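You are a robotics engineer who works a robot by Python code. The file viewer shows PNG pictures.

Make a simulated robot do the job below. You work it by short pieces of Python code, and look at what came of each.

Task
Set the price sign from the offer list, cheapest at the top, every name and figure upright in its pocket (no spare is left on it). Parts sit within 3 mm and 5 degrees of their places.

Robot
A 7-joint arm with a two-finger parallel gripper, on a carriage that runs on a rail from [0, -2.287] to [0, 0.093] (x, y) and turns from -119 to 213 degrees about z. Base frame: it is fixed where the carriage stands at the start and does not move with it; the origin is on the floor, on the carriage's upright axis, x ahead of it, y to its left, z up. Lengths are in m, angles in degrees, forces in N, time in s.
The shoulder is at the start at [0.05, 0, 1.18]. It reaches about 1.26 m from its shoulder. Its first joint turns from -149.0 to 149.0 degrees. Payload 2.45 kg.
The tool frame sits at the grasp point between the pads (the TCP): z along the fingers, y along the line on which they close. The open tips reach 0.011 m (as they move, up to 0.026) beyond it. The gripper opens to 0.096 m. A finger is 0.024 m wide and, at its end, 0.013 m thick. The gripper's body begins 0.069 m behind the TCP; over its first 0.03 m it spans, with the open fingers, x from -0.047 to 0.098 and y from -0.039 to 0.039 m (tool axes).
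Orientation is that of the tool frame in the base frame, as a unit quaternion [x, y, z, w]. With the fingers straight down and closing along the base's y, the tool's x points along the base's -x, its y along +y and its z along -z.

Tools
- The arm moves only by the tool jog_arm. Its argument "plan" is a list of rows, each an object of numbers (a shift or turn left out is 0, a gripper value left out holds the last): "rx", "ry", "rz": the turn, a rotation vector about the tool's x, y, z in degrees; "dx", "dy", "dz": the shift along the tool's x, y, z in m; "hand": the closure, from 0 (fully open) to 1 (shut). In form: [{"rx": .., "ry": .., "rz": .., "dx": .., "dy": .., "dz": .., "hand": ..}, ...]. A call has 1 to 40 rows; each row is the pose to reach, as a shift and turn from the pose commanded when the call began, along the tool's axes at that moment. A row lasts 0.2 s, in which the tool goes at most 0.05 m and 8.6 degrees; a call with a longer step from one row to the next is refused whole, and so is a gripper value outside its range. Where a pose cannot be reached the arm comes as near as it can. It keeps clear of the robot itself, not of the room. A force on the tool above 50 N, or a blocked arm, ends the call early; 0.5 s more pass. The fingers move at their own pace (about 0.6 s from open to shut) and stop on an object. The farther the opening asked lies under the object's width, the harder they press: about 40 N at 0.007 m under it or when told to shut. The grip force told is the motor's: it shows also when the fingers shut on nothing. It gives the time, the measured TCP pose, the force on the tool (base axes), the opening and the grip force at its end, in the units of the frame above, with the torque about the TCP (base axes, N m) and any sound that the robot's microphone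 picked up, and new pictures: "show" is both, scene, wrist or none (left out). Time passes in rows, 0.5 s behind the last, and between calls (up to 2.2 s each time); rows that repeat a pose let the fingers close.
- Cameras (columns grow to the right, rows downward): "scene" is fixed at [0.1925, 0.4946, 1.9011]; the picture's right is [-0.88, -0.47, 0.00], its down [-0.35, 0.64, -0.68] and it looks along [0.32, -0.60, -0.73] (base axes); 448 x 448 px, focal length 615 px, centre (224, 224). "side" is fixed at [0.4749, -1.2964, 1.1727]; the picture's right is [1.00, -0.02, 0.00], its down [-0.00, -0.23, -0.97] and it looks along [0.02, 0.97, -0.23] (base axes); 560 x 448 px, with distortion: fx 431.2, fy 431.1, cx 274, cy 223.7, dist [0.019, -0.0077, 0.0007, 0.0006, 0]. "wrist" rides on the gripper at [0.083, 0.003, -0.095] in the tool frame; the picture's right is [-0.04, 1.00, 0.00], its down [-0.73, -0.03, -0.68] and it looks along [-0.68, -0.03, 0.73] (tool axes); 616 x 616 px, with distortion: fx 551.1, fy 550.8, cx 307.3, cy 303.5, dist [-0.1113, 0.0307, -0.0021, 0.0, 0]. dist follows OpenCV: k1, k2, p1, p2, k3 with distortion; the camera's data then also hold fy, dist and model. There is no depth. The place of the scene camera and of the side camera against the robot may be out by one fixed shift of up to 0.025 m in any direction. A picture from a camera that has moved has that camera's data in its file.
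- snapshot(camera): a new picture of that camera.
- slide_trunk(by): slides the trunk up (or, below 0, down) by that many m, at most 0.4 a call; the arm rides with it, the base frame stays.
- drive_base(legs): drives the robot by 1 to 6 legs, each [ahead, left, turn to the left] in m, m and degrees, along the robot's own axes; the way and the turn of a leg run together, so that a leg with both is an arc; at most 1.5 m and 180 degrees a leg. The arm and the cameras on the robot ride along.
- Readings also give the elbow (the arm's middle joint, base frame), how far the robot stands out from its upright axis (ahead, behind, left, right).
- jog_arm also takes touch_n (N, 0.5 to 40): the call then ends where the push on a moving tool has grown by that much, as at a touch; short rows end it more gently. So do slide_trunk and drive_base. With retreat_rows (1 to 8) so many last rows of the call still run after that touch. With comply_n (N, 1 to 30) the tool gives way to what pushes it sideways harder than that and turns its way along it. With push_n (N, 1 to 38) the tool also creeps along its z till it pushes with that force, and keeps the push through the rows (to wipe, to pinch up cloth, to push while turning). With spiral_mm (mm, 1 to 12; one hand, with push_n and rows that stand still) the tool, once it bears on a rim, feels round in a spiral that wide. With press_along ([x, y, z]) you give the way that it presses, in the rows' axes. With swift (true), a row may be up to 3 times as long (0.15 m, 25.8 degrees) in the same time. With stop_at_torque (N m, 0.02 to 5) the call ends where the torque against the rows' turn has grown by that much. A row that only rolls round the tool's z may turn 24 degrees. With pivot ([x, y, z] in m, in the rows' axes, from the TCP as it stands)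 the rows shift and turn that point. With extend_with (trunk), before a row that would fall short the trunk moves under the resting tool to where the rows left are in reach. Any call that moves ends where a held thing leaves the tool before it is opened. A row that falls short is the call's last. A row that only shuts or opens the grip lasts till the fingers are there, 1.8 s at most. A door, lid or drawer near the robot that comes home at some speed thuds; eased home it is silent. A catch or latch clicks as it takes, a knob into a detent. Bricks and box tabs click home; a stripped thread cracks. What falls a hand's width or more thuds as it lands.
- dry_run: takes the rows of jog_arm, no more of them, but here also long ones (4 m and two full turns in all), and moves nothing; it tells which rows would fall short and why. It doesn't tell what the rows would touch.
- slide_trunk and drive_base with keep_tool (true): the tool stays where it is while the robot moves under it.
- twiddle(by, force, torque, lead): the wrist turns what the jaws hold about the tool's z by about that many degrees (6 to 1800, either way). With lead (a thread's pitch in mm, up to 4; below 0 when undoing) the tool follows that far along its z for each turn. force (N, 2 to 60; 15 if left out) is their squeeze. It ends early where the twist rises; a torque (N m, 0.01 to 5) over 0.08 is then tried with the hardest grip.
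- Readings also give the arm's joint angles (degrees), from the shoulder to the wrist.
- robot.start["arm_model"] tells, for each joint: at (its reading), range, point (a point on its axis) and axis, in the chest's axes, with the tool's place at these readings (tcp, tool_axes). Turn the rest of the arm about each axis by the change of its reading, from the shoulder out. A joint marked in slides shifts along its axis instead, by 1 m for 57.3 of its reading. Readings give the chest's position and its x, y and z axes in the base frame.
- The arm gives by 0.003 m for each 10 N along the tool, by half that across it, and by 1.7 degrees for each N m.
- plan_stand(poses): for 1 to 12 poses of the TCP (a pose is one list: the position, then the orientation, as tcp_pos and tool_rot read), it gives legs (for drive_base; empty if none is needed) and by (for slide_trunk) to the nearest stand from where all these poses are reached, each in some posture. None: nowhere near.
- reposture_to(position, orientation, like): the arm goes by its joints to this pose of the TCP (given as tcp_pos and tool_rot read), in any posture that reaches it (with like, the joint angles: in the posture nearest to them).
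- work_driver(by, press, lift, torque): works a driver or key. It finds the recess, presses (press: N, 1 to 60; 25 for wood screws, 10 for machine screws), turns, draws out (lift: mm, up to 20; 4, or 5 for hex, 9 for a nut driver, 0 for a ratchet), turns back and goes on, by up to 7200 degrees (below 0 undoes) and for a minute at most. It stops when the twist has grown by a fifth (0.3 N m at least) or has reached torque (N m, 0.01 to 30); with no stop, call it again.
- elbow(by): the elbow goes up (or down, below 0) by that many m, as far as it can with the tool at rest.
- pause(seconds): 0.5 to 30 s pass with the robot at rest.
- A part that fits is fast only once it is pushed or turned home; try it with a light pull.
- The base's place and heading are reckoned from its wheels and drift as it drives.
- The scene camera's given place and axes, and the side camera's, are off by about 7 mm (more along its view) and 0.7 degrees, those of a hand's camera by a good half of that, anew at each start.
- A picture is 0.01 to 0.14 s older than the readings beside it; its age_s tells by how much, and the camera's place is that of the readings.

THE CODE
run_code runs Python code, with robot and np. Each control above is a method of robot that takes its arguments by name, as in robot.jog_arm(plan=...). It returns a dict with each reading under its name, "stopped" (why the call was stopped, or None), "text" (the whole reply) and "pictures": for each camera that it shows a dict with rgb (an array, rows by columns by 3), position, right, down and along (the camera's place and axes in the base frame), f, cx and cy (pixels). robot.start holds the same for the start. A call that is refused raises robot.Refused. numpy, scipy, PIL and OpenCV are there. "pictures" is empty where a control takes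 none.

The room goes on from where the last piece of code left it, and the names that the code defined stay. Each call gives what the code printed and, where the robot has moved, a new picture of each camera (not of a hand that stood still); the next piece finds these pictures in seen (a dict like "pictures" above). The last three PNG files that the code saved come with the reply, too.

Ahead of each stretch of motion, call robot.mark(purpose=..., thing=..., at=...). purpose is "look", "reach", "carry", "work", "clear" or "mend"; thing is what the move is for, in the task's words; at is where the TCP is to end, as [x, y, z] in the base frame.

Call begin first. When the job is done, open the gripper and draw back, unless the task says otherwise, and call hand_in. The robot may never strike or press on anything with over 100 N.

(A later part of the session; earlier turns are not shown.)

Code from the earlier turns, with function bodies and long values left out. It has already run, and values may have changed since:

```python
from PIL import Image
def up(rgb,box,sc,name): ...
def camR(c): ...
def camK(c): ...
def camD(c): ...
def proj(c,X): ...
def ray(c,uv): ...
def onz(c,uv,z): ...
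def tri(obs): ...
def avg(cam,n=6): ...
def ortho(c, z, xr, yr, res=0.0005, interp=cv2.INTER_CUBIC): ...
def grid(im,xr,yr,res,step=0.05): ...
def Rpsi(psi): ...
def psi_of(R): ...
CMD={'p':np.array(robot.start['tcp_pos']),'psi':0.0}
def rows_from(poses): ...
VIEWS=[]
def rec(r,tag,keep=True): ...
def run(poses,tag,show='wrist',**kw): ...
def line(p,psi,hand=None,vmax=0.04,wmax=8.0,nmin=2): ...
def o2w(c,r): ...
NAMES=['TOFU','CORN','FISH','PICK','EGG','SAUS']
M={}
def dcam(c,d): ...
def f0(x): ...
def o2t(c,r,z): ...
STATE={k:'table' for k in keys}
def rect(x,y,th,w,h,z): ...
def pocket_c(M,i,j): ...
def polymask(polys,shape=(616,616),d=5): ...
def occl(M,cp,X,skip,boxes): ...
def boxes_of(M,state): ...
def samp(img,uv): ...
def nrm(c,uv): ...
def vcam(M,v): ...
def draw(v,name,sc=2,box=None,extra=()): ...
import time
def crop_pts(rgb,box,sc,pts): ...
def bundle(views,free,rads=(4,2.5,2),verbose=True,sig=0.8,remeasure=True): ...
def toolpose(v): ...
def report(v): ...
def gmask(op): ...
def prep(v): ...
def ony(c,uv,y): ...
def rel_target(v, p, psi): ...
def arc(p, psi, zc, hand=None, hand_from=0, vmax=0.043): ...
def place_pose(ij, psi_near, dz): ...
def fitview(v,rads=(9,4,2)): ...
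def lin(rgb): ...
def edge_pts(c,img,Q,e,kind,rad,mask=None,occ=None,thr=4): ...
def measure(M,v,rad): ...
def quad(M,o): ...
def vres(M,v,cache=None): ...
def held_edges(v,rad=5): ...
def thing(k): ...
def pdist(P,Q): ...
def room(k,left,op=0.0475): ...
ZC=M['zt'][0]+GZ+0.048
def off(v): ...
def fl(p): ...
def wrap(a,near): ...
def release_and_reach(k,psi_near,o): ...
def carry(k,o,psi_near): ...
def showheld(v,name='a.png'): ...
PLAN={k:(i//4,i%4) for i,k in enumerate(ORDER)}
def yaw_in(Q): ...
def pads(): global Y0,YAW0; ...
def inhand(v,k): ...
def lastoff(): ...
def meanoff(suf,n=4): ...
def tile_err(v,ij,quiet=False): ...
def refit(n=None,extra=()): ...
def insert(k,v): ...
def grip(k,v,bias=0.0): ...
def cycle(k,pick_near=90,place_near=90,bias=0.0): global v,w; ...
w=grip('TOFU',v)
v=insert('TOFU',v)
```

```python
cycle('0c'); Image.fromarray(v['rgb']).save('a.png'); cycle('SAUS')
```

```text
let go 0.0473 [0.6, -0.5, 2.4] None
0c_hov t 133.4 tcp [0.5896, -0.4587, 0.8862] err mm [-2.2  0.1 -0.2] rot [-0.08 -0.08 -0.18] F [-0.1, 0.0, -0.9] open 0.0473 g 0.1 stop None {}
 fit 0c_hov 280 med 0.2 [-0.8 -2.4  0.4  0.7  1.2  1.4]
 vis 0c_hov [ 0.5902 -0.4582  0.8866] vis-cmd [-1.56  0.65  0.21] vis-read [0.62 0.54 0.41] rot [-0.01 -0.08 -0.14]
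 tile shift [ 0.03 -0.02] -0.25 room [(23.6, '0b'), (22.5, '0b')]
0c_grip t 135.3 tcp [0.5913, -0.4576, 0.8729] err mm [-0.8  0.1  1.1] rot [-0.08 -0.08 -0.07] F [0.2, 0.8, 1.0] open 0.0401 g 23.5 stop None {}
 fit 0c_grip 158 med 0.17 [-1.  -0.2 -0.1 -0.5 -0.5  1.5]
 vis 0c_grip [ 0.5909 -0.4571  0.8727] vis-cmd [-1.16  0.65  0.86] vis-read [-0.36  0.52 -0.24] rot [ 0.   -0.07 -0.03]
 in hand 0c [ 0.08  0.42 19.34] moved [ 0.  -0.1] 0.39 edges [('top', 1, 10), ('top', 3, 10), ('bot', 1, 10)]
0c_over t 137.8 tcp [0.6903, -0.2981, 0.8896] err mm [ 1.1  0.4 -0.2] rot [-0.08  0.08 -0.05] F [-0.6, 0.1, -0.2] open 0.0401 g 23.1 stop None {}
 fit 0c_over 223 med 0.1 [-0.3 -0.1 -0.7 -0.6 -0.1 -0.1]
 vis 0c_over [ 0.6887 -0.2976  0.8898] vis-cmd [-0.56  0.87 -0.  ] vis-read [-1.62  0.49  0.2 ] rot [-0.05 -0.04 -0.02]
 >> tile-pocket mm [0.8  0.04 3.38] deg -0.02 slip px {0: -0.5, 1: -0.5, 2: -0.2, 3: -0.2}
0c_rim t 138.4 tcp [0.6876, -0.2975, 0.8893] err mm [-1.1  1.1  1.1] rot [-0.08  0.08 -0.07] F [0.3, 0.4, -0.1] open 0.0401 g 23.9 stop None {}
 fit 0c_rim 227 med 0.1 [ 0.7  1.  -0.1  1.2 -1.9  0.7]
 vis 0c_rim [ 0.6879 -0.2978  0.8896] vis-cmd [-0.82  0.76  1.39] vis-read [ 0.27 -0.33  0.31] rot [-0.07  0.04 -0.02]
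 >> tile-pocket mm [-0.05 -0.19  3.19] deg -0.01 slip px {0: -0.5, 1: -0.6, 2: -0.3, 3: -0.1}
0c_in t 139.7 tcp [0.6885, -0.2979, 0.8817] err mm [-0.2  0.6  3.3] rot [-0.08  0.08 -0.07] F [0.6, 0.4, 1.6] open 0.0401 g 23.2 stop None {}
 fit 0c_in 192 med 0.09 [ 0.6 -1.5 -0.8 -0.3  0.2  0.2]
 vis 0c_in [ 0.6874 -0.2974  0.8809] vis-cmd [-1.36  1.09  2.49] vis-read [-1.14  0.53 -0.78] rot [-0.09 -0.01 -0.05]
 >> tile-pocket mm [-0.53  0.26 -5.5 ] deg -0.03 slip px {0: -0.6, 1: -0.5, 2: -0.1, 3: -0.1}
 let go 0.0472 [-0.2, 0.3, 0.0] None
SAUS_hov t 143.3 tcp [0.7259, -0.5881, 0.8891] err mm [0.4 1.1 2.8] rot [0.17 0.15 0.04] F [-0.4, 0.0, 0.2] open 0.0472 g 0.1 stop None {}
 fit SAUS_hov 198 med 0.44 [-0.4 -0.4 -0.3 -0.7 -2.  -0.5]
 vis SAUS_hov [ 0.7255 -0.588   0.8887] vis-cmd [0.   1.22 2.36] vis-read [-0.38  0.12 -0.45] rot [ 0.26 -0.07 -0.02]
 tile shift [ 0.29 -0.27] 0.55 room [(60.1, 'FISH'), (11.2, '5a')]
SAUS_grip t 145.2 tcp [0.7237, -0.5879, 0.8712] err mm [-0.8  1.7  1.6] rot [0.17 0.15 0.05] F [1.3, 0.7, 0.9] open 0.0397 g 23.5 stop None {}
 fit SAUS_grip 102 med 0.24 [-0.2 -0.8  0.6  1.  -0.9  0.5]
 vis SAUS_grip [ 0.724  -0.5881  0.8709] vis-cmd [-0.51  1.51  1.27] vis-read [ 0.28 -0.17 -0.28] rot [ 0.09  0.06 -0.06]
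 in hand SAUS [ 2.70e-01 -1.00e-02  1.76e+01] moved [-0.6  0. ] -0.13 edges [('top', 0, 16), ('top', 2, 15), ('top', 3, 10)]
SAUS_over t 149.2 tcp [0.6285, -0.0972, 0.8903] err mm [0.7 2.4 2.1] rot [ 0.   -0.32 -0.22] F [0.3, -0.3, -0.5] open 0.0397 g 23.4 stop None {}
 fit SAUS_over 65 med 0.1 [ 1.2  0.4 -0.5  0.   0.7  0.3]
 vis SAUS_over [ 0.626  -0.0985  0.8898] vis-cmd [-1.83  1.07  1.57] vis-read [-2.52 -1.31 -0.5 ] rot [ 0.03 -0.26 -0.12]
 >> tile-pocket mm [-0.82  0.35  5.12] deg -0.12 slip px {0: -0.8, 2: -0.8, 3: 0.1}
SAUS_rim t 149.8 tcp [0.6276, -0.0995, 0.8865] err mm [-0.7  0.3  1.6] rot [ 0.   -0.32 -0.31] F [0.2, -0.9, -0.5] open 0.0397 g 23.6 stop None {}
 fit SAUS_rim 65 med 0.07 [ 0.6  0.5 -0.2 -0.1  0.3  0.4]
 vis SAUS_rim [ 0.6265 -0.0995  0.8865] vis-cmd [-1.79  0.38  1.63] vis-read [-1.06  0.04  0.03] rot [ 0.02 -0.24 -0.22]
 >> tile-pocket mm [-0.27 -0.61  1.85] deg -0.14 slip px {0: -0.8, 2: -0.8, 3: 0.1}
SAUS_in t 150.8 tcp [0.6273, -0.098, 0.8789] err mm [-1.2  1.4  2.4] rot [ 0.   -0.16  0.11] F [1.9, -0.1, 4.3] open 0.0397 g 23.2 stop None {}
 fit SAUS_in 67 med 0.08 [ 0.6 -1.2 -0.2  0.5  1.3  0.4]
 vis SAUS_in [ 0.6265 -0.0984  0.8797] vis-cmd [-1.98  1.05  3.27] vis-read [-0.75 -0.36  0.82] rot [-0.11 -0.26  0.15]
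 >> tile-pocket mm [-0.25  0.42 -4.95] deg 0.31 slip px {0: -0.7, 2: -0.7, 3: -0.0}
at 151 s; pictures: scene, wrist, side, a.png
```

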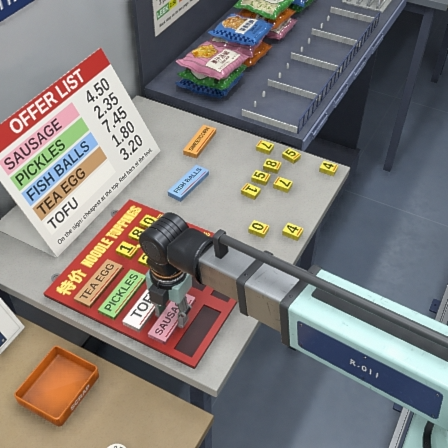

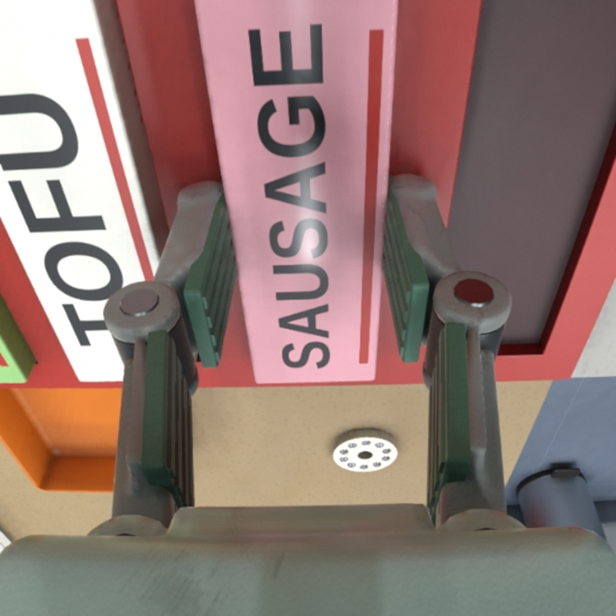

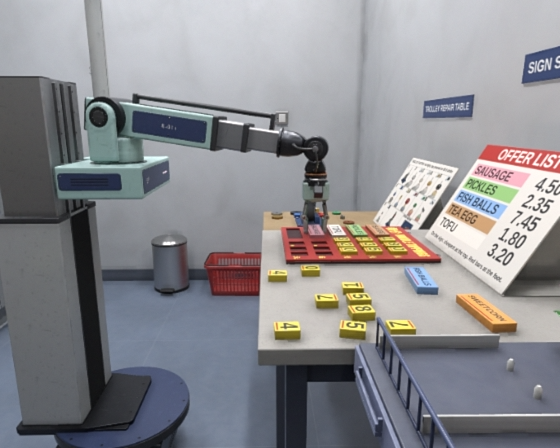

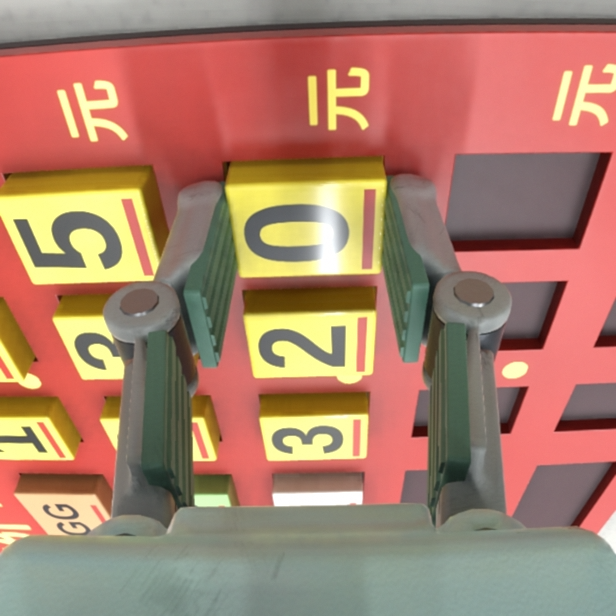

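```python
GZ=0.0197
cycle('4a'); Image.fromarray(v['rgb']).save('a.png')
v=release_and_reach('5b',90,meanoff(('_hov','_grip')))
```

```text
let go 0.0473 [-1.1, 0.0, 0.4] None
4a_hov t 155.1 tcp [0.5116, -0.4395, 0.8881] err mm [-0.4  0.8  2. ] rot [-0.08  0.08  0.12] F [-0.6, 0.7, -0.4] open 0.0473 g 0.0 stop None {}
 fit 4a_hov 209 med 0.18 [-0.7 -0.3 -1.   1.9 -1.1  1.6]
 vis 4a_hov [ 0.5099 -0.4405  0.8883] vis-cmd [-2.12 -0.2   2.17] vis-read [-1.67 -0.98  0.21] rot [-0.18 -0.01  0.05]
 tile shift [0.15 0.05] -0.22 room [(16.2, '0b'), (76.1, '0b')]
4a_grip t 157.1 tcp [0.5132, -0.4392, 0.8717] err mm [-0.3 -0.2  0.9] rot [-0.24  0.08 -0.17] F [-0.3, -0.1, 0.0] open 0.04 g 23.3 stop None {}
 fit 4a_grip 109 med 0.18 [-0.2 -0.6  0.   1.3 -1.2  0.7]
 vis 4a_grip [ 0.5123 -0.4385  0.8721] vis-cmd [-1.24  0.56  1.27] vis-read [-0.94  0.73  0.41] rot [-0.18  0.05 -0.11]
 in hand 4a [ 1.18  0.84 18.8 ] moved [-0.  -0.5] -0.19 edges [('top', 1, 9), ('top', 3, 10), ('bot', 1, 10)]
4a_over t 159.8 tcp [0.6283, -0.2008, 0.8903] err mm [-0.3  0.9  1.1] rot [0.24 0.08 0.02] F [0.5, 0.1, -0.2] open 0.04 g 23.2 stop None {}
 fit 4a_over 154 med 0.11 [ 0.7  0.2 -0.2  1.8  0.6  1.6]
 vis 4a_over [ 0.6267 -0.1999  0.8912] vis-cmd [-1.96  1.83  1.99] vis-read [-1.64  0.92  0.92] rot [ 0.29 -0.04 -0.02]
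 >> tile-pocket mm [-0.69  1.23  5.34] deg -0.02 slip px {0: -0.6, 1: -1.4, 2: -0.5, 3: -0.0}
4a_rim t 160.6 tcp [0.6278, -0.2023, 0.8877] err mm [-1.3  0.3  2. ] rot [0.24 0.08 0.  ] F [-0.2, -0.6, -0.3] open 0.04 g 23.2 stop None {}
 fit 4a_rim 134 med 0.09 [-0.8  0.4 -0.6  0.3  0.6  0.6]
 vis 4a_rim [ 0.6268 -0.2022  0.8874] vis-cmd [-2.27  0.39  1.74] vis-read [-1.01  0.1  -0.28] rot [ 0.25 -0.04 -0.04]
 >> tile-pocket mm [-0.55 -1.11  1.55] deg -0.02 slip px {0: -0.5, 1: -1.3, 2: -0.5, 3: -0.0}
4a_in t 161.8 tcp [0.6287, -0.2005, 0.8796] err mm [-0.8  1.3  2.1] rot [ 0.16  0.   -0.01] F [-0.6, -0.3, 4.3] open 0.04 g 22.7 stop None {}
 fit 4a_in 143 med 0.09 [ 0.3 -0.6 -0.1  0.3 -1.   1.1]
 vis 4a_in [ 0.6279 -0.2004  0.8802] vis-cmd [-1.53  1.41  2.62] vis-read [-0.78  0.1   0.56] rot [ 0.15 -0.01 -0.04]
 >> tile-pocket mm [ 0.55  0.64 -5.72] deg -0.01 slip px {0: -0.5, 1: -1.4, 2: -0.3, 3: -0.0}
 let go 0.0473 [0.4, -0.4, 0.5] None
5b_hov t 166.9 tcp [0.6237, -0.6822, 0.8874] err mm [-0.9  2.5  1.9] rot [0.11 0.23 0.18] F [0.4, -0.4, -0.9] open 0.0473 g 0.1 stop None {}
 fit 5b_hov 283 med 0.3 [-1.3  0.9  0.9 -1.9  0.2  0. ]
 vis 5b_hov [ 0.6235 -0.6834  0.8879] vis-cmd [-1.06  1.26  2.37] vis-read [-0.18 -1.2   0.52] rot [0.2  0.32 0.18]
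at 167 s; pictures: scene, wrist, side, a.png
```

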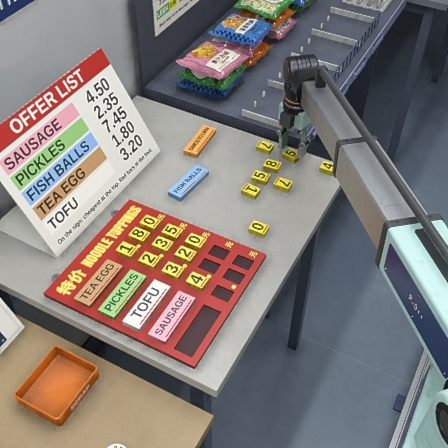

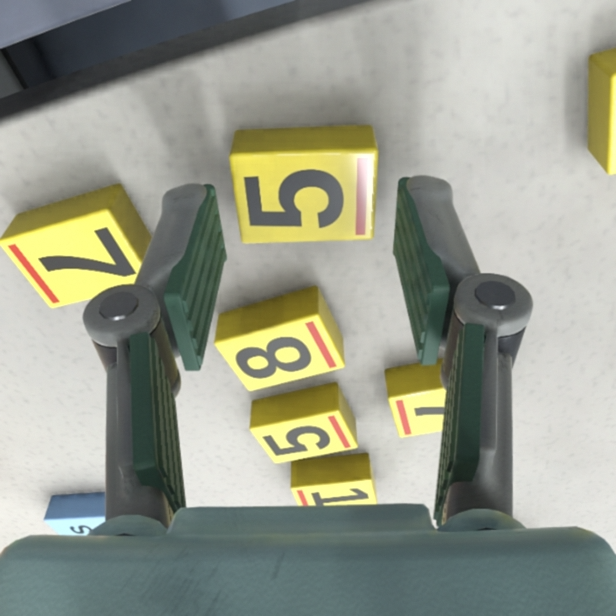

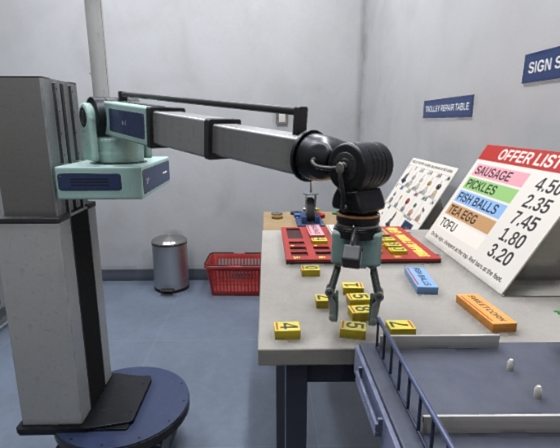

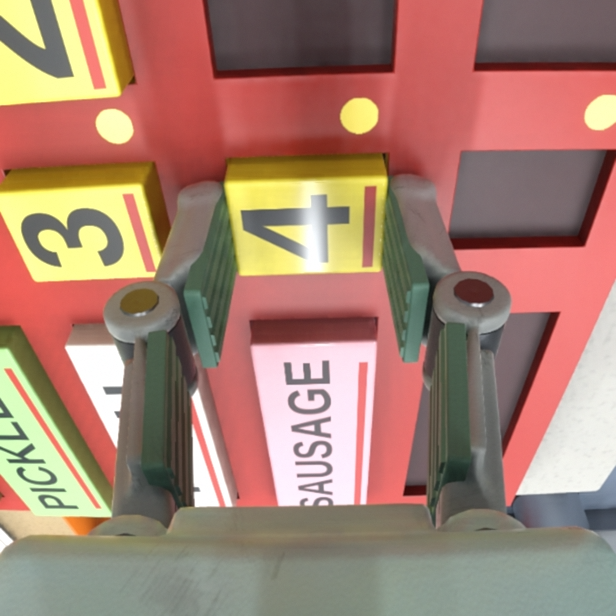

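```python
tg=[x['tag'] for x in VIEWS]
for a in(0,0.25,0.5,0.75,1):
    er=[]
    for i,x in enumerate(VIEWS):
        if x['tag'].endswith('_in') and i>20:
            m=np.mean([off(q) for q in VIEWS[:i] if q['tag'].endswith(('_rim','_over','_in'))][-9:],0)
            er.append((off(x)-a*off(VIEWS[i-1])-(1-a)*m)[:2])
    print(a,np.round(np.sqrt(np.mean(np.square(er),0))*1e3,2))
def eff(v,e): 
    e=e.copy(); e[:2]+=np.clip(0.6*(meanoff(('_rim','_over','_in'),9)-off(v))[:2],-0.0007,0.0007); return e
def insert(k,v):
    ij=PLAN[k]; e0,th=tile_err(v,ij,True)
    assert np.abs(e0[:2]).max()<0.005 and abs(th)<2 and e0[2]>0.001
    e=eff(v,e0)
    if np.abs(e0[:2]).max()>0.0009 or (k in NAMES and abs(th)>0.3):
        p=CMD['p']-e+[0,0,0.0018]; psi=CMD['psi']-th*0.6
        r,v=run([(p+[0,0,min(0.001,max(0,e[2]-0.0018)/2)],psi,None),(p,psi,None)],k+'_rim'); fitview(v); report(v); e,th=tile_err(v,ij); e=eff(v,e)
    p=CMD['p']-e; psi=CMD['psi']-0.4*th
    zs=([e[2]*0.6] if e[2]>0.0028 else [])+[min(0.0008,e[2]/2),-0.0015,-0.0045,-0.0066]
    r,v=run([(p+[0,0,z],psi,None) for z in zs],k+'_in',touch_n=6); fitview(v); report(v); e,th=tile_err(v,ij)
    assert e[2]<-0.0046 and np.abs(e[:2]).max()<0.0015, 'not seated'
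    return v
w=grip('5b',v); v=carry('5b',meanoff(('_rim','_over'),6),90); v=insert('5b',v); Image.fromarray(v['rgb']).save('a.png')
cycle('0b')
```

```text
0 [0.35 0.35]
0.25 [0.33 0.38]
0.5 [0.36 0.44]
0.75 [0.43 0.51]
1 [0.52 0.6 ]
 tile shift [0.08 0.02] 0.03 room [(17.2, '7a'), (39.3, '8a')]
5b_grip t 168.7 tcp [0.6242, -0.6852, 0.871] err mm [-0.6 -0.1  0.4] rot [0.11 0.23 0.33] F [0.0, -1.3, 0.0] open 0.0402 g 23.2 stop None {}
 fit 5b_grip 185 med 0.26 [-0.5 -0.2  1.6 -0.   0.5  0.4]
 vis 5b_grip [ 0.6237 -0.6841  0.8719] vis-cmd [-1.07  1.03  1.24] vis-read [-0.52  1.11  0.89] rot [0.13 0.23 0.27]
 in hand 5b [-0.18 -0.05 18.57] moved [-0. -0.] 0.49 edges [('top', 1, 9), ('top', 3, 10), ('bot', 1, 10)]
5b_over t 172.2 tcp [0.6274, -0.2542, 0.8893] err mm [-1.7  0.9  0.5] rot [ 0.   0.  -0.1] F [-0.2, 0.0, 0.2] open 0.0402 g 23.6 stop None {}
 fit 5b_over 160 med 0.11 [ 0.6 -0.5  0.1 -0.3  0.6 -0.1]
 vis 5b_over [ 0.6269 -0.2544  0.8895] vis-cmd [-2.22  0.77  0.69] vis-read [-0.48 -0.16  0.15] rot [-0.05 -0.02 -0.05]
 >> tile-pocket mm [-0.67 -0.14  3.81] deg -0.05 slip px {0: -0.0, 1: -1.9, 2: -2.9, 3: 0.0}
5b_in t 173.5 tcp [0.6282, -0.2552, 0.8795] err mm [-1.3 -0.1  1.1] rot [ 0.    0.   -0.12] F [0.8, -0.6, 2.1] open 0.0402 g 23.0 stop None {}
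 fit 5b_in 175 med 0.1 [ 0.1  0.6 -0.7 -0.1 -0.   1.3]
 vis 5b_in [ 0.6276 -0.2548  0.8803] vis-cmd [-1.97  0.35  1.96] vis-read [-0.64  0.43  0.82] rot [-0.04 -0.13 -0.09]
 >> tile-pocket mm [ 0.04 -0.54 -5.33] deg -0.06 slip px {0: -0.1, 1: -1.9, 2: -2.9, 3: 0.1}
 let go 0.0472 [0.1, 0.3, 0.0] None
0b_hov t 176.6 tcp [0.5836, -0.4081, 0.8846] err mm [-1.4  0.9 -1. ] rot [ 0.    0.   -0.01] F [0.0, 0.3, -0.4] open 0.0472 g 0.0 stop None {}
 fit 0b_hov 218 med 0.16 [-1.4 -0.1 -1.2  0.8 -0.3  0.8]
 vis 0b_hov [ 0.5833 -0.4073  0.8851] vis-cmd [-1.66  1.71 -0.42] vis-read [-0.27  0.78  0.53] rot [-0.02  0.03 -0.05]
 tile shift [-0.24 -0.06] 0.33 room [(79.0, '1f'), (108.5, '1f')]
0b_grip t 178.2 tcp [0.5847, -0.4079, 0.8754] err mm [-0.3  2.2  2. ] rot [-0.16 -0.16  0.1 ] F [-1.0, 0.5, -0.1] open 0.0403 g 16.6 stop None {}
 fit 0b_grip 113 med 0.08 [-0.4 -0.7 -0.2 -0.  -0.4 -0.1]
 vis 0b_grip [ 0.584  -0.4084  0.8745] vis-cmd [-0.99  1.75  1.04] vis-read [-0.66 -0.49 -0.92] rot [-0.06 -0.06  0.03]
 in hand 0b [-0.17  0.69 21.16] moved [-0.   0.2] 0.78 edges [('top', 1, 10), ('top', 3, 10), ('bot', 1, 10)]
0b_over t 180.3 tcp [0.63, -0.2987, 0.8926] err mm [0.  0.4 1.4] rot [-0.16 -0.   -0.09] F [-0.2, 1.8, 0.9] open 0.0402 g 23.0 stop None {}
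 fit 0b_over 157 med 0.14 [-0.  -1.7 -1.9  0.1  0.4 -0.5]
 vis 0b_over [ 0.6293 -0.2984  0.8921] vis-cmd [-0.7   0.66  0.9 ] vis-read [-0.73  0.27 -0.47] rot [-0.12 -0.05 -0.  ]
 >> tile-pocket mm [ 1.39 -0.25  3.89] deg -0.0 slip px {0: -0.2, 1: -0.5, 2: -0.4, 3: -0.1}
0b_rim t 181.0 tcp [0.6272, -0.2985, 0.8891] err mm [-2.   0.5 -0. ] rot [-0.16 -0.   -0.09] F [0.3, -0.4, 0.1] open 0.0402 g 23.6 stop None {}
 fit 0b_rim 145 med 0.11 [ 0.3 -1.2 -1.6  0.2  0.9 -0.6]
 vis 0b_rim [ 0.628  -0.2989  0.89  ] vis-cmd [-1.25  0.06  0.9 ] vis-read [ 0.78 -0.41  0.93] rot [-0.08  0.   -0.1 ]
 >> tile-pocket mm [ 0.08 -0.71  1.8 ] deg -0.1 slip px {0: -0.2, 1: -0.1, 2: -0.4, 3: -0.1}
0b_in t 182.2 tcp [0.6283, -0.2989, 0.8813] err mm [-1.2 -0.2  0.6] rot [-0.16 -0.   -0.13] F [-0.1, -0.3, 1.1] open 0.0402 g 23.4 stop None {}
 fit 0b_in 141 med 0.1 [-0.2 -1.3 -0.   0.2 -0.1 -0.1]
 vis 0b_in [ 0.6278 -0.2984  0.8826] vis-cmd [-1.62  0.32  1.91] vis-read [-0.47  0.53  1.34] rot [-0.13 -0.09 -0.14]
 >> tile-pocket mm [-0.02 -0.19 -5.59] deg -0.09 slip px {0: -0.2, 1: -0.5, 2: -0.5, 3: -0.1}
at 182 s; pictures: scene, wrist, side, a.png
```

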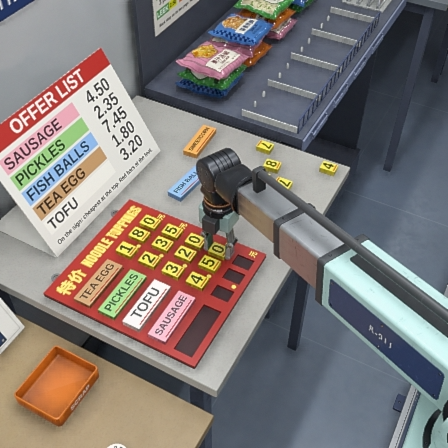

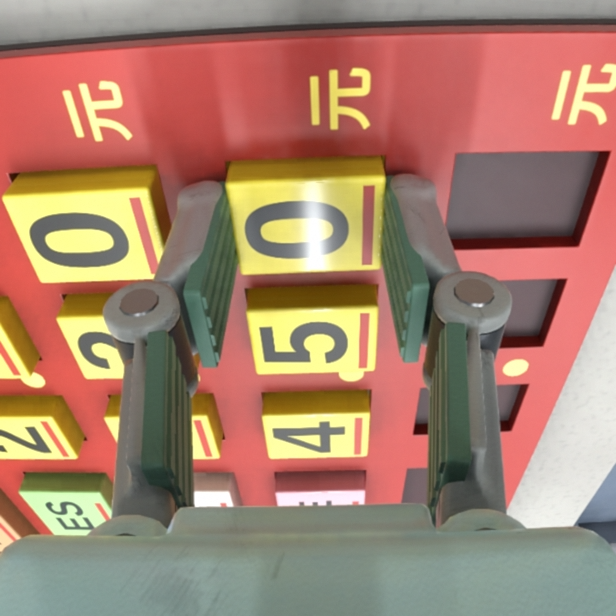

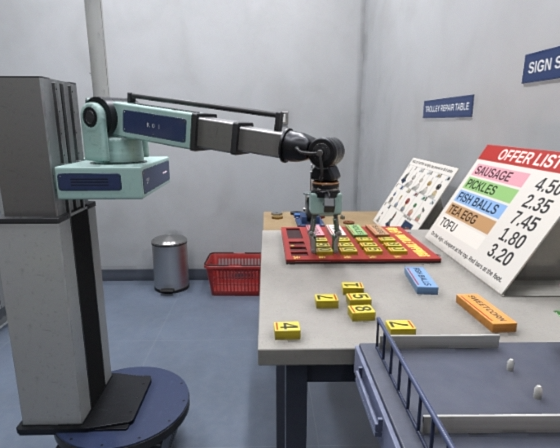

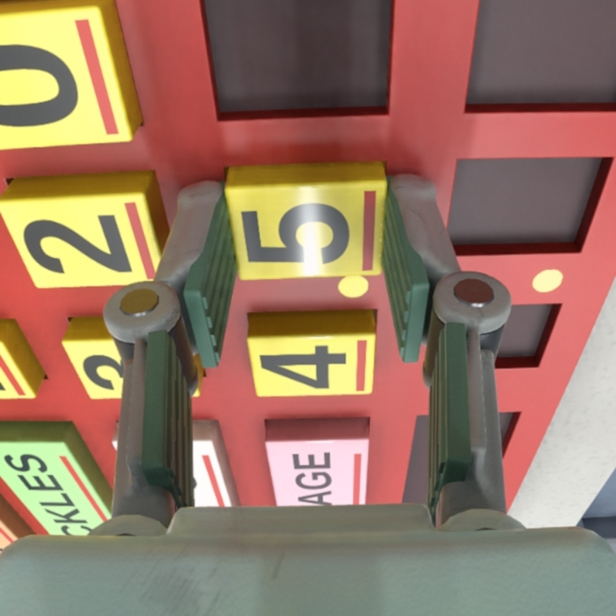

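```python
def landmarks():
    ks=[k for k,s in STATE.items() if isinstance(s,tuple)]
    for k in ks: M.setdefault('P'+k,np.zeros(3))
    vs=[x for x in VIEWS if x['tag'].endswith(('_over','_in'))][2:]
    sd=bundle(vs,['P'+k for k in ks],rads=(6,2),verbose=False)
    for k in ks: print(k,np.round(M['P'+k][:2]*1e3,2),np.round(np.degrees(M['P'+k][2]),2),'sd',np.round(sd['P'+k][:2]*1e3,2))
    for k in ks:
        if sd['P'+k][:2].max()>0.0005: del M['P'+k]
    print([round(float(np.median(np.abs(vres(M,x)))),2) for x in vs[-6:] if all(('P'+m[0][1]) in M for m in x['meas'] if m[0][0]=='set')])
t0=time.time(); landmarks(); print(time.time()-t0)
_rel=rel_target
def rel_target(v,p,psi):
    q,a=_rel(v,p,psi); return q+np.clip(0.65*(off(v)-meanoff(('_grip',),6)),-0.001,0.001),a
v=release_and_reach('FISH',90,meanoff(('_hov','_grip'),6))
w=grip('FISH',v)
v=carry('FISH',meanoff(('_rim','_over'),6),90); showheld(v,'a.png')
```

```text
TOFU [ 0.37 -0.2 ] 0.15 sd [0.02 0.07]
PICK [-0.2   0.92] 0.36 sd [0.02 0.06]
EGG [0.54 1.33] 0.28 sd [0.02 0.06]
SAUS [-0.27  0.88] 0.44 sd [0.03 0.07]
0a [-0.29  0.57] 0.4 sd [0.04 0.03]
3f [0.31 0.46] 0.77 sd [0.03 0.04]
5b [-0.25  0.1 ] 0.1 sd [0.05 0.07]
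0c [-0.47  0.56] 0.21 sd [0.05 0.03]
8b [0.8  0.84] 0.26 sd [0.03 0.03]
2a [-0.51  0.46] 0.24 sd [0.03 0.05]
3a [-0.45 -0.24] 0.57 sd [0.03 0.04]
4a [0.34 1.07] 0.19 sd [0.04 0.06]
1a [ 0.09 -0.08] 0.49 sd [0.03 0.05]
5c [0.46 0.57] 0.37 sd [0.05 0.03]
2b [0.02 0.44] 0.54 sd [0.03 0.04]
[0.16, 0.16, 0.14, 0.13, 0.19, 0.21]
13.095121622085571
 let go 0.0473 [-0.2, -0.1, 0.3] None
FISH_hov t 185.7 tcp [0.8074, -0.4658, 0.887] err mm [0.2 1.1 1. ] rot [-0.16  0.01  0.19] F [0.6, -0.1, -0.4] open 0.0473 g 0.0 stop None {}
 fit FISH_hov 127 med 0.21 [-0.6  0.2 -0.8  1.8 -1.1  0.4]
 vis FISH_hov [ 0.8066 -0.4653  0.8883] vis-cmd [-0.66  1.52  2.22] vis-read [-0.82  0.45  1.26] rot [-0.31  0.04  0.1 ]
 tile shift [-0.04 -0.01] 0.09 room [(79.9, 'CORN'), (94.6, '1f')]
FISH_grip t 187.4 tcp [0.8053, -0.467, 0.8724] err mm [-1.5  0.2  0.9] rot [-0.24  0.09  0.2 ] F [-0.2, -0.2, 0.9] open 0.0399 g 23.0 stop None {}
 fit FISH_grip 33 med 0.07 [-0.5  1.7 -0.2 -1.2 -0.3  1.1]
 vis FISH_grip [ 0.8055 -0.4652  0.872 ] vis-cmd [-1.3   2.    0.51] vis-read [ 0.16  1.82 -0.39] rot [-0.24  0.04  0.19]
 in hand FISH [ 0.26  0.11 18.7 ] moved [-0.5  0.4] -0.04 edges [('top', 0, 17), ('top', 2, 15), ('top', 3, 10)]
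FISH_over t 190.8 tcp [0.5676, -0.0995, 0.8902] err mm [-1.2  0.4  1.2] rot [-0.16  0.16  0.15] F [-0.2, 0.4, -0.6] open 0.0399 g 23.0 stop None {}
 fit FISH_over 56 med 0.13 [ 1.1 -0.5 -0.6  0.1 -0.5  0.3]
 vis FISH_over [ 0.5667 -0.099   0.8895] vis-cmd [-2.05  0.97  0.52] vis-read [-0.87  0.53 -0.72] rot [-0.07  0.07  0.12]
 >> tile-pocket mm [-0.39  0.25  3.71] deg 0.12 slip px {0: -0.5, 2: -0.1, 3: 0.2}
code8:133: RuntimeWarning: invalid value encountered in cast
  cv2.polylines(im,[(p*16).astype(np.int32)],False,(0,80,255),1,cv2.LINE_AA,4)
at 191 s; pictures: scene, wrist, side, a.png
```

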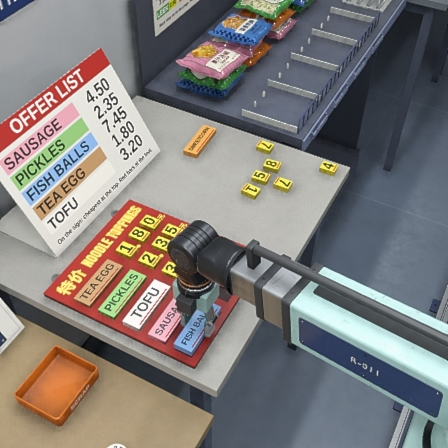

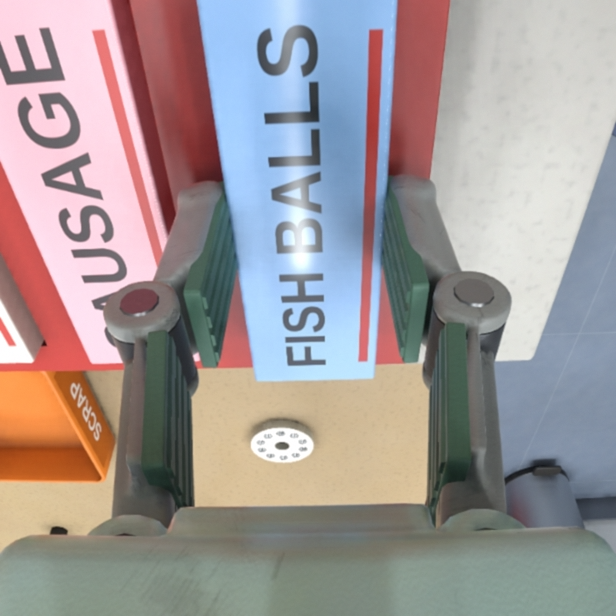

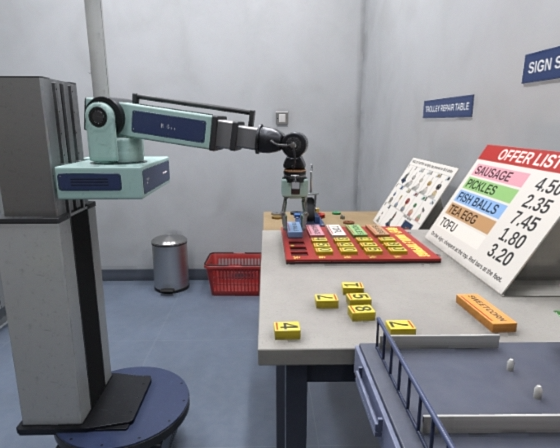

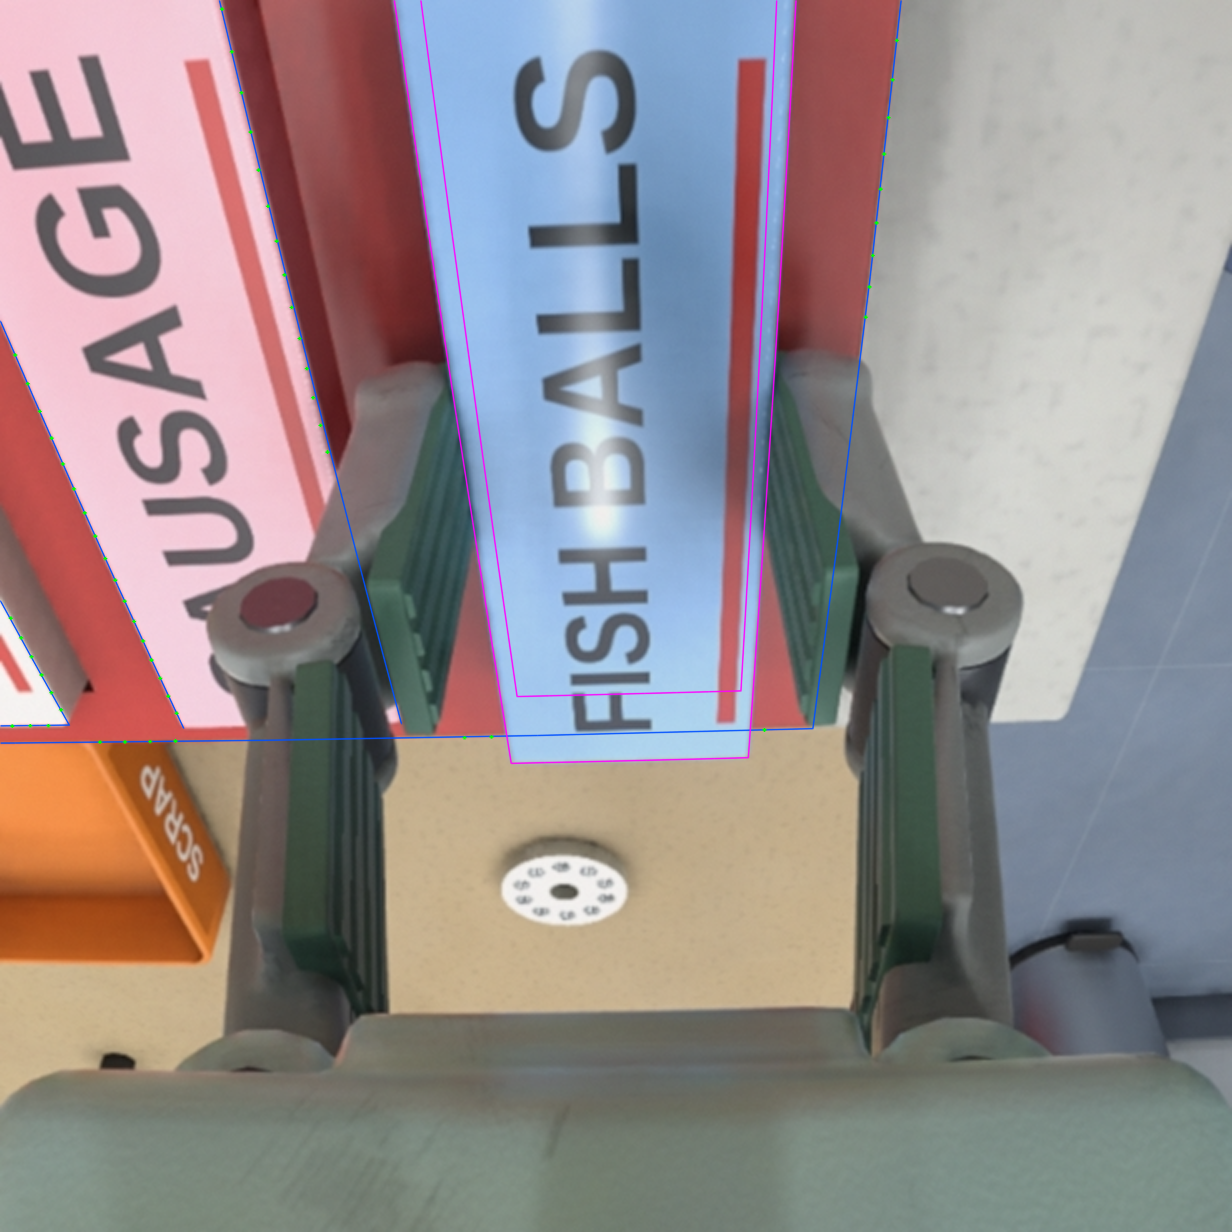

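```python
v=insert('FISH',v); Image.fromarray(v['rgb']).save('a.png')
v=release_and_reach('7b',90,meanoff(('_hov','_grip'),6))
w=grip('7b',v,0.0005)
p,psi=place_pose(PLAN['7b'],-90,0.0045); ps=arc(p-meanoff(('_rim','_over')),psi,ZC); d=robot.dry_run(plan=rows_from(ps))['text']; print(len(ps),psi,d)
assert d.startswith('every row') and abs(psi+90)<3
v=carry('7b',meanoff(('_rim','_over'),6),-90); showheld(v,'b.png')
```

```text
FISH_in t 192.5 tcp [0.5684, -0.0991, 0.8804] err mm [-0.6  1.   1.8] rot [-0.24  0.08  0.12] F [-0.2, -0.5, 1.3] open 0.0399 g 23.5 stop None {}
 fit FISH_in 60 med 0.09 [ 0.4 -0.2 -0.7  0.6 -0.1 -0.4]
 vis FISH_in [ 0.567  -0.0994  0.8803] vis-cmd [-1.99  0.64  1.68] vis-read [-1.41 -0.31 -0.07] rot [-0.25  0.03  0.22]
 >> tile-pocket mm [-0.12 -0.3  -5.44] deg 0.17 slip px {0: -0.6, 2: -0.3, 3: 0.0}
 let go 0.0472 [-0.7, -0.6, 1.6] None
7b_hov t 196.7 tcp [0.5994, -0.5738, 0.8885] err mm [1.  0.4 2.3] rot [0.24 0.08 0.21] F [-0.1, -0.5, -0.2] open 0.0472 g 0.1 stop None {}
 fit 7b_hov 115 med 0.29 [-1.3 -0.8 -0.6  1.   0.1 -0.1]
 vis 7b_hov [ 0.5976 -0.5744  0.8883] vis-cmd [-0.73 -0.14  2.16] vis-read [-1.78 -0.55 -0.18] rot [0.22 0.02 0.23]
 tile shift [-0.51  0.05] 0.46 room [(61.5, '8a'), (2.5, '5a')]
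7b_grip t 198.6 tcp [0.5972, -0.5731, 0.8729] err mm [0.  0.3 1.3] rot [ 0.24  0.08 -0.01] F [-0.6, 0.4, -0.4] open 0.0401 g 23.5 stop None {}
 fit 7b_grip 77 med 0.21 [ 1.1 -0.3 -0.5  0.5  1.1 -0.4]
 vis 7b_grip [ 0.5957 -0.5729  0.873 ] vis-cmd [-1.48  0.45  1.38] vis-read [-1.52  0.16  0.06] rot [ 0.29  0.02 -0.04]
 in hand 7b [-0.05 -1.05 19.65] moved [ 0.  -0.2] -0.12 edges [('top', 1, 9), ('top', 3, 9), ('bot', 3, 10)]
27 -89.5856879294198 every row is in reach
7b_over t 204.5 tcp [0.5699, -0.2018, 0.8918] err mm [0.5 1.4 1.7] rot [0.08 0.24 0.07] F [-0.5, 0.0, -0.6] open 0.0401 g 23.6 stop None {}
 fit 7b_over 243 med 0.29 [-0.5 -1.4 -0.1 -1.   0.3 -3.3]
 vis 7b_over [ 0.5681 -0.2018  0.8924] vis-cmd [-1.27  1.44  2.29] vis-read [-1.8   0.04  0.59] rot [-0.04  0.29  0.27]
 >> tile-pocket mm [0.3  0.63 5.67] deg 0.27 slip px {0: -0.0, 1: -0.1, 2: -1.0, 3: -1.4}
at 204 s; pictures: scene, wrist, side, a.png, b.png
```

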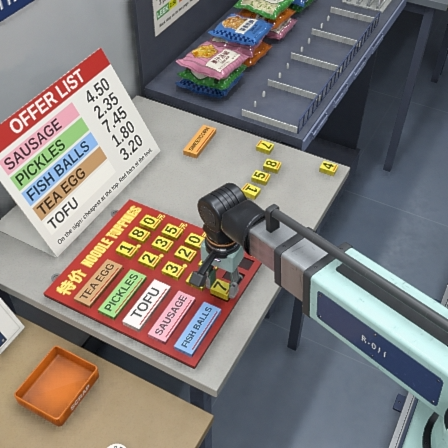

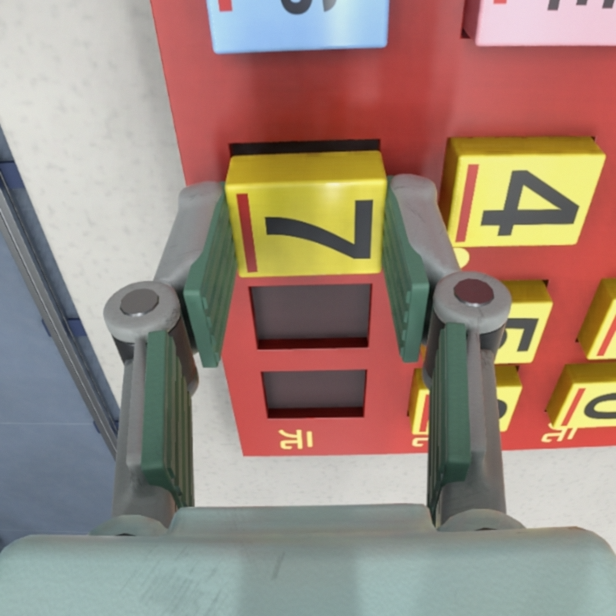

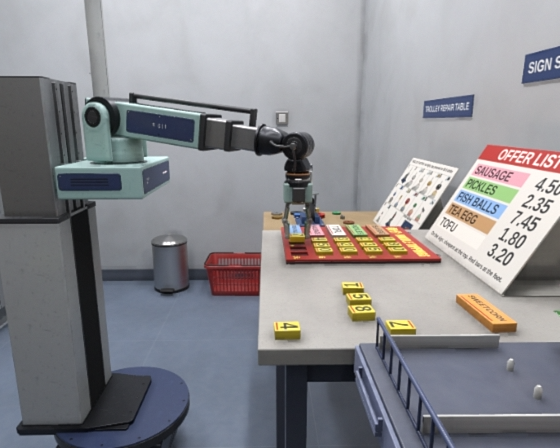

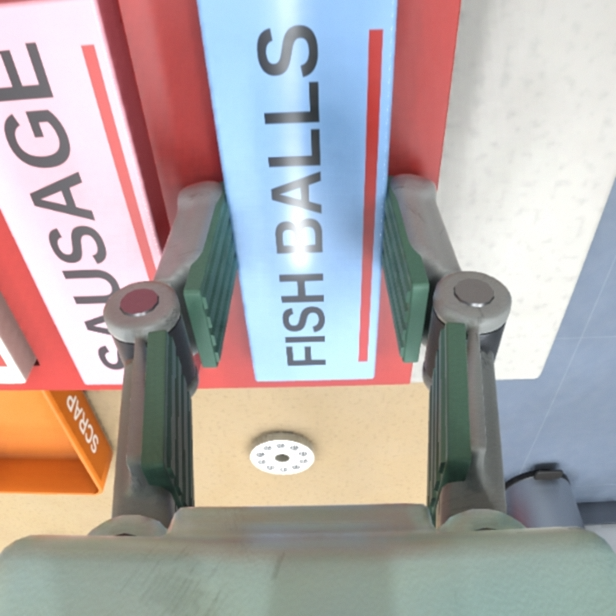

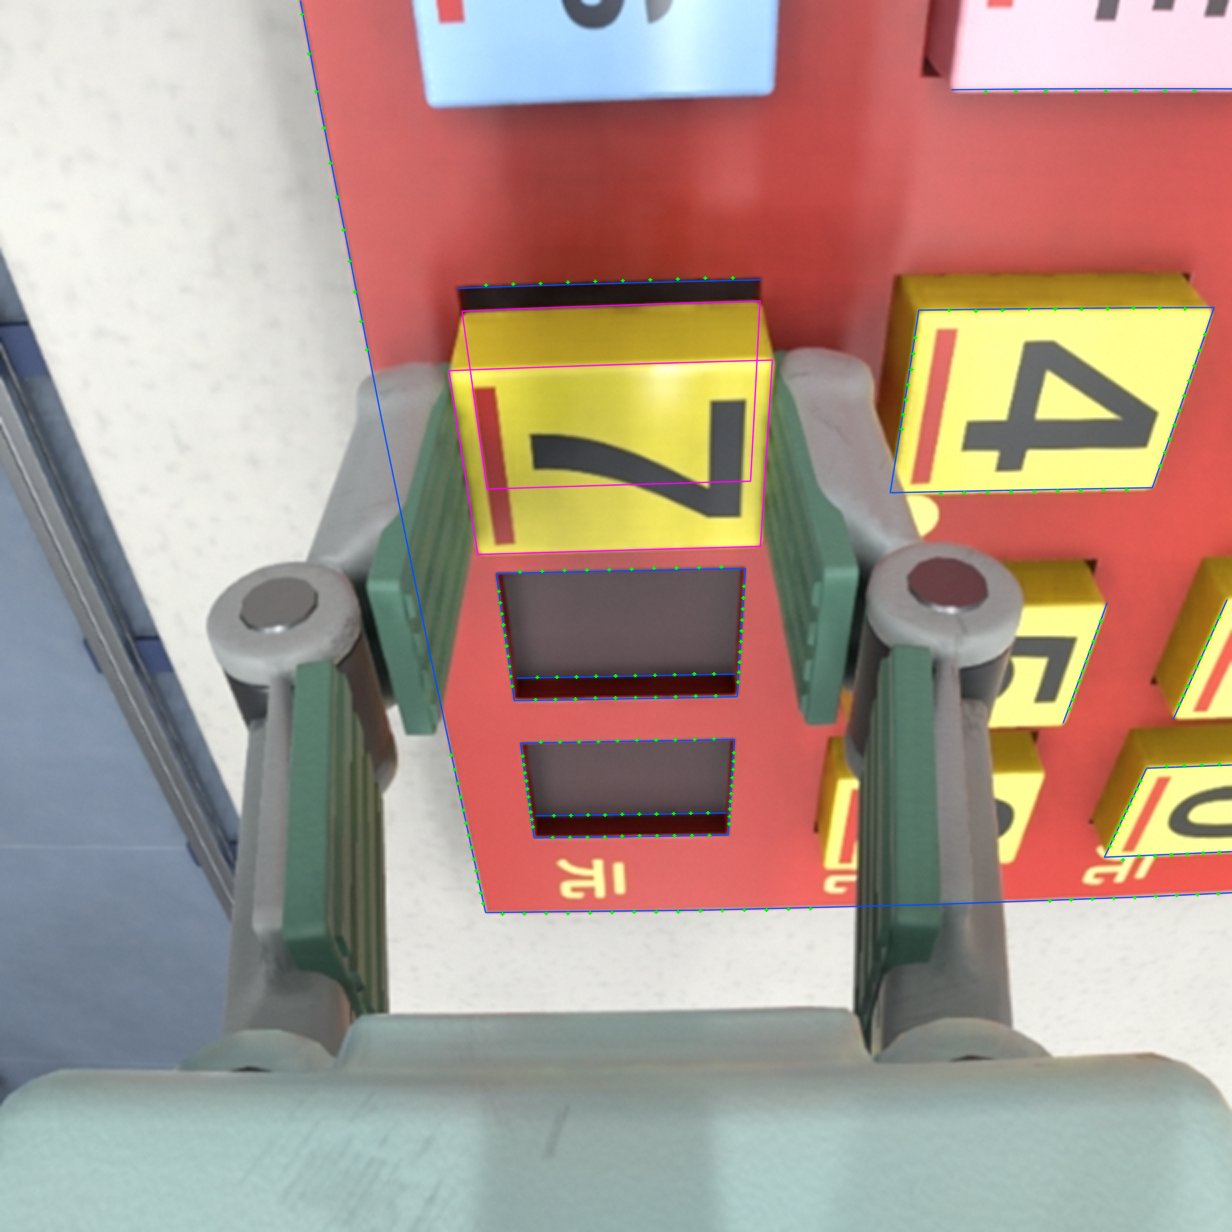

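```python
def ybias(psi): return np.array([0,-0.00035*np.sin(np.radians(psi)),0])
def meanoff(suf,n=4): return np.mean([off(x)-ybias(x['cpsi']) for x in VIEWS if x['tag'].endswith(suf)][-n:],0)+ybias(CMD['psi'])
v=insert('7b',v); Image.fromarray(v['rgb']).save('a.png')
v=release_and_reach('4b',-90,meanoff(('_hov','_grip'),6)); draw(v,'b.png'); print(CMD)
```

```text
7b_in t 205.8 tcp [0.5684, -0.2031, 0.8805] err mm [-0.9  0.7  2.7] rot [-0.    0.16  0.34] F [-0.3, 0.1, 3.8] open 0.0401 g 22.9 stop None {}
 fit 7b_in 217 med 0.32 [ 1.  -0.8 -1.1 -1.9  0.3 -3.2]
 vis 7b_in [ 0.5681 -0.2026  0.8807] vis-cmd [-1.14  1.16  2.84] vis-read [-0.26  0.49  0.17] rot [-0.11  0.18  0.45]
 >> tile-pocket mm [ 0.41 -0.27 -6.05] deg 0.34 slip px {0: -0.1, 1: -0.1, 2: -1.1, 3: -1.4}
 let go 0.0474 [-0.3, -0.3, -0.5] None
4b_hov t 210.4 tcp [0.5208, -0.6861, 0.8872] err mm [-0.5  0.5  1. ] rot [ 0.24 -0.08  0.19] F [0.6, 0.1, 0.8] open 0.0474 g 0.0 stop None {}
 fit 4b_hov 50 med 0.47 [ 0.2 -1.2 -1.8  0.9  0.2  0.1]
 vis 4b_hov [ 0.5204 -0.6854  0.8872] vis-cmd [-0.98  1.17  1.05] vis-read [-0.44  0.71  0.02] rot [ 0.15 -0.06  0.17]
{'p': array([ 0.52134672, -0.68656167,  0.88616588]), 'psi': np.float64(-87.9191449943983)}
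at 210 s; pictures: scene, wrist, side, a.png, b.png
```

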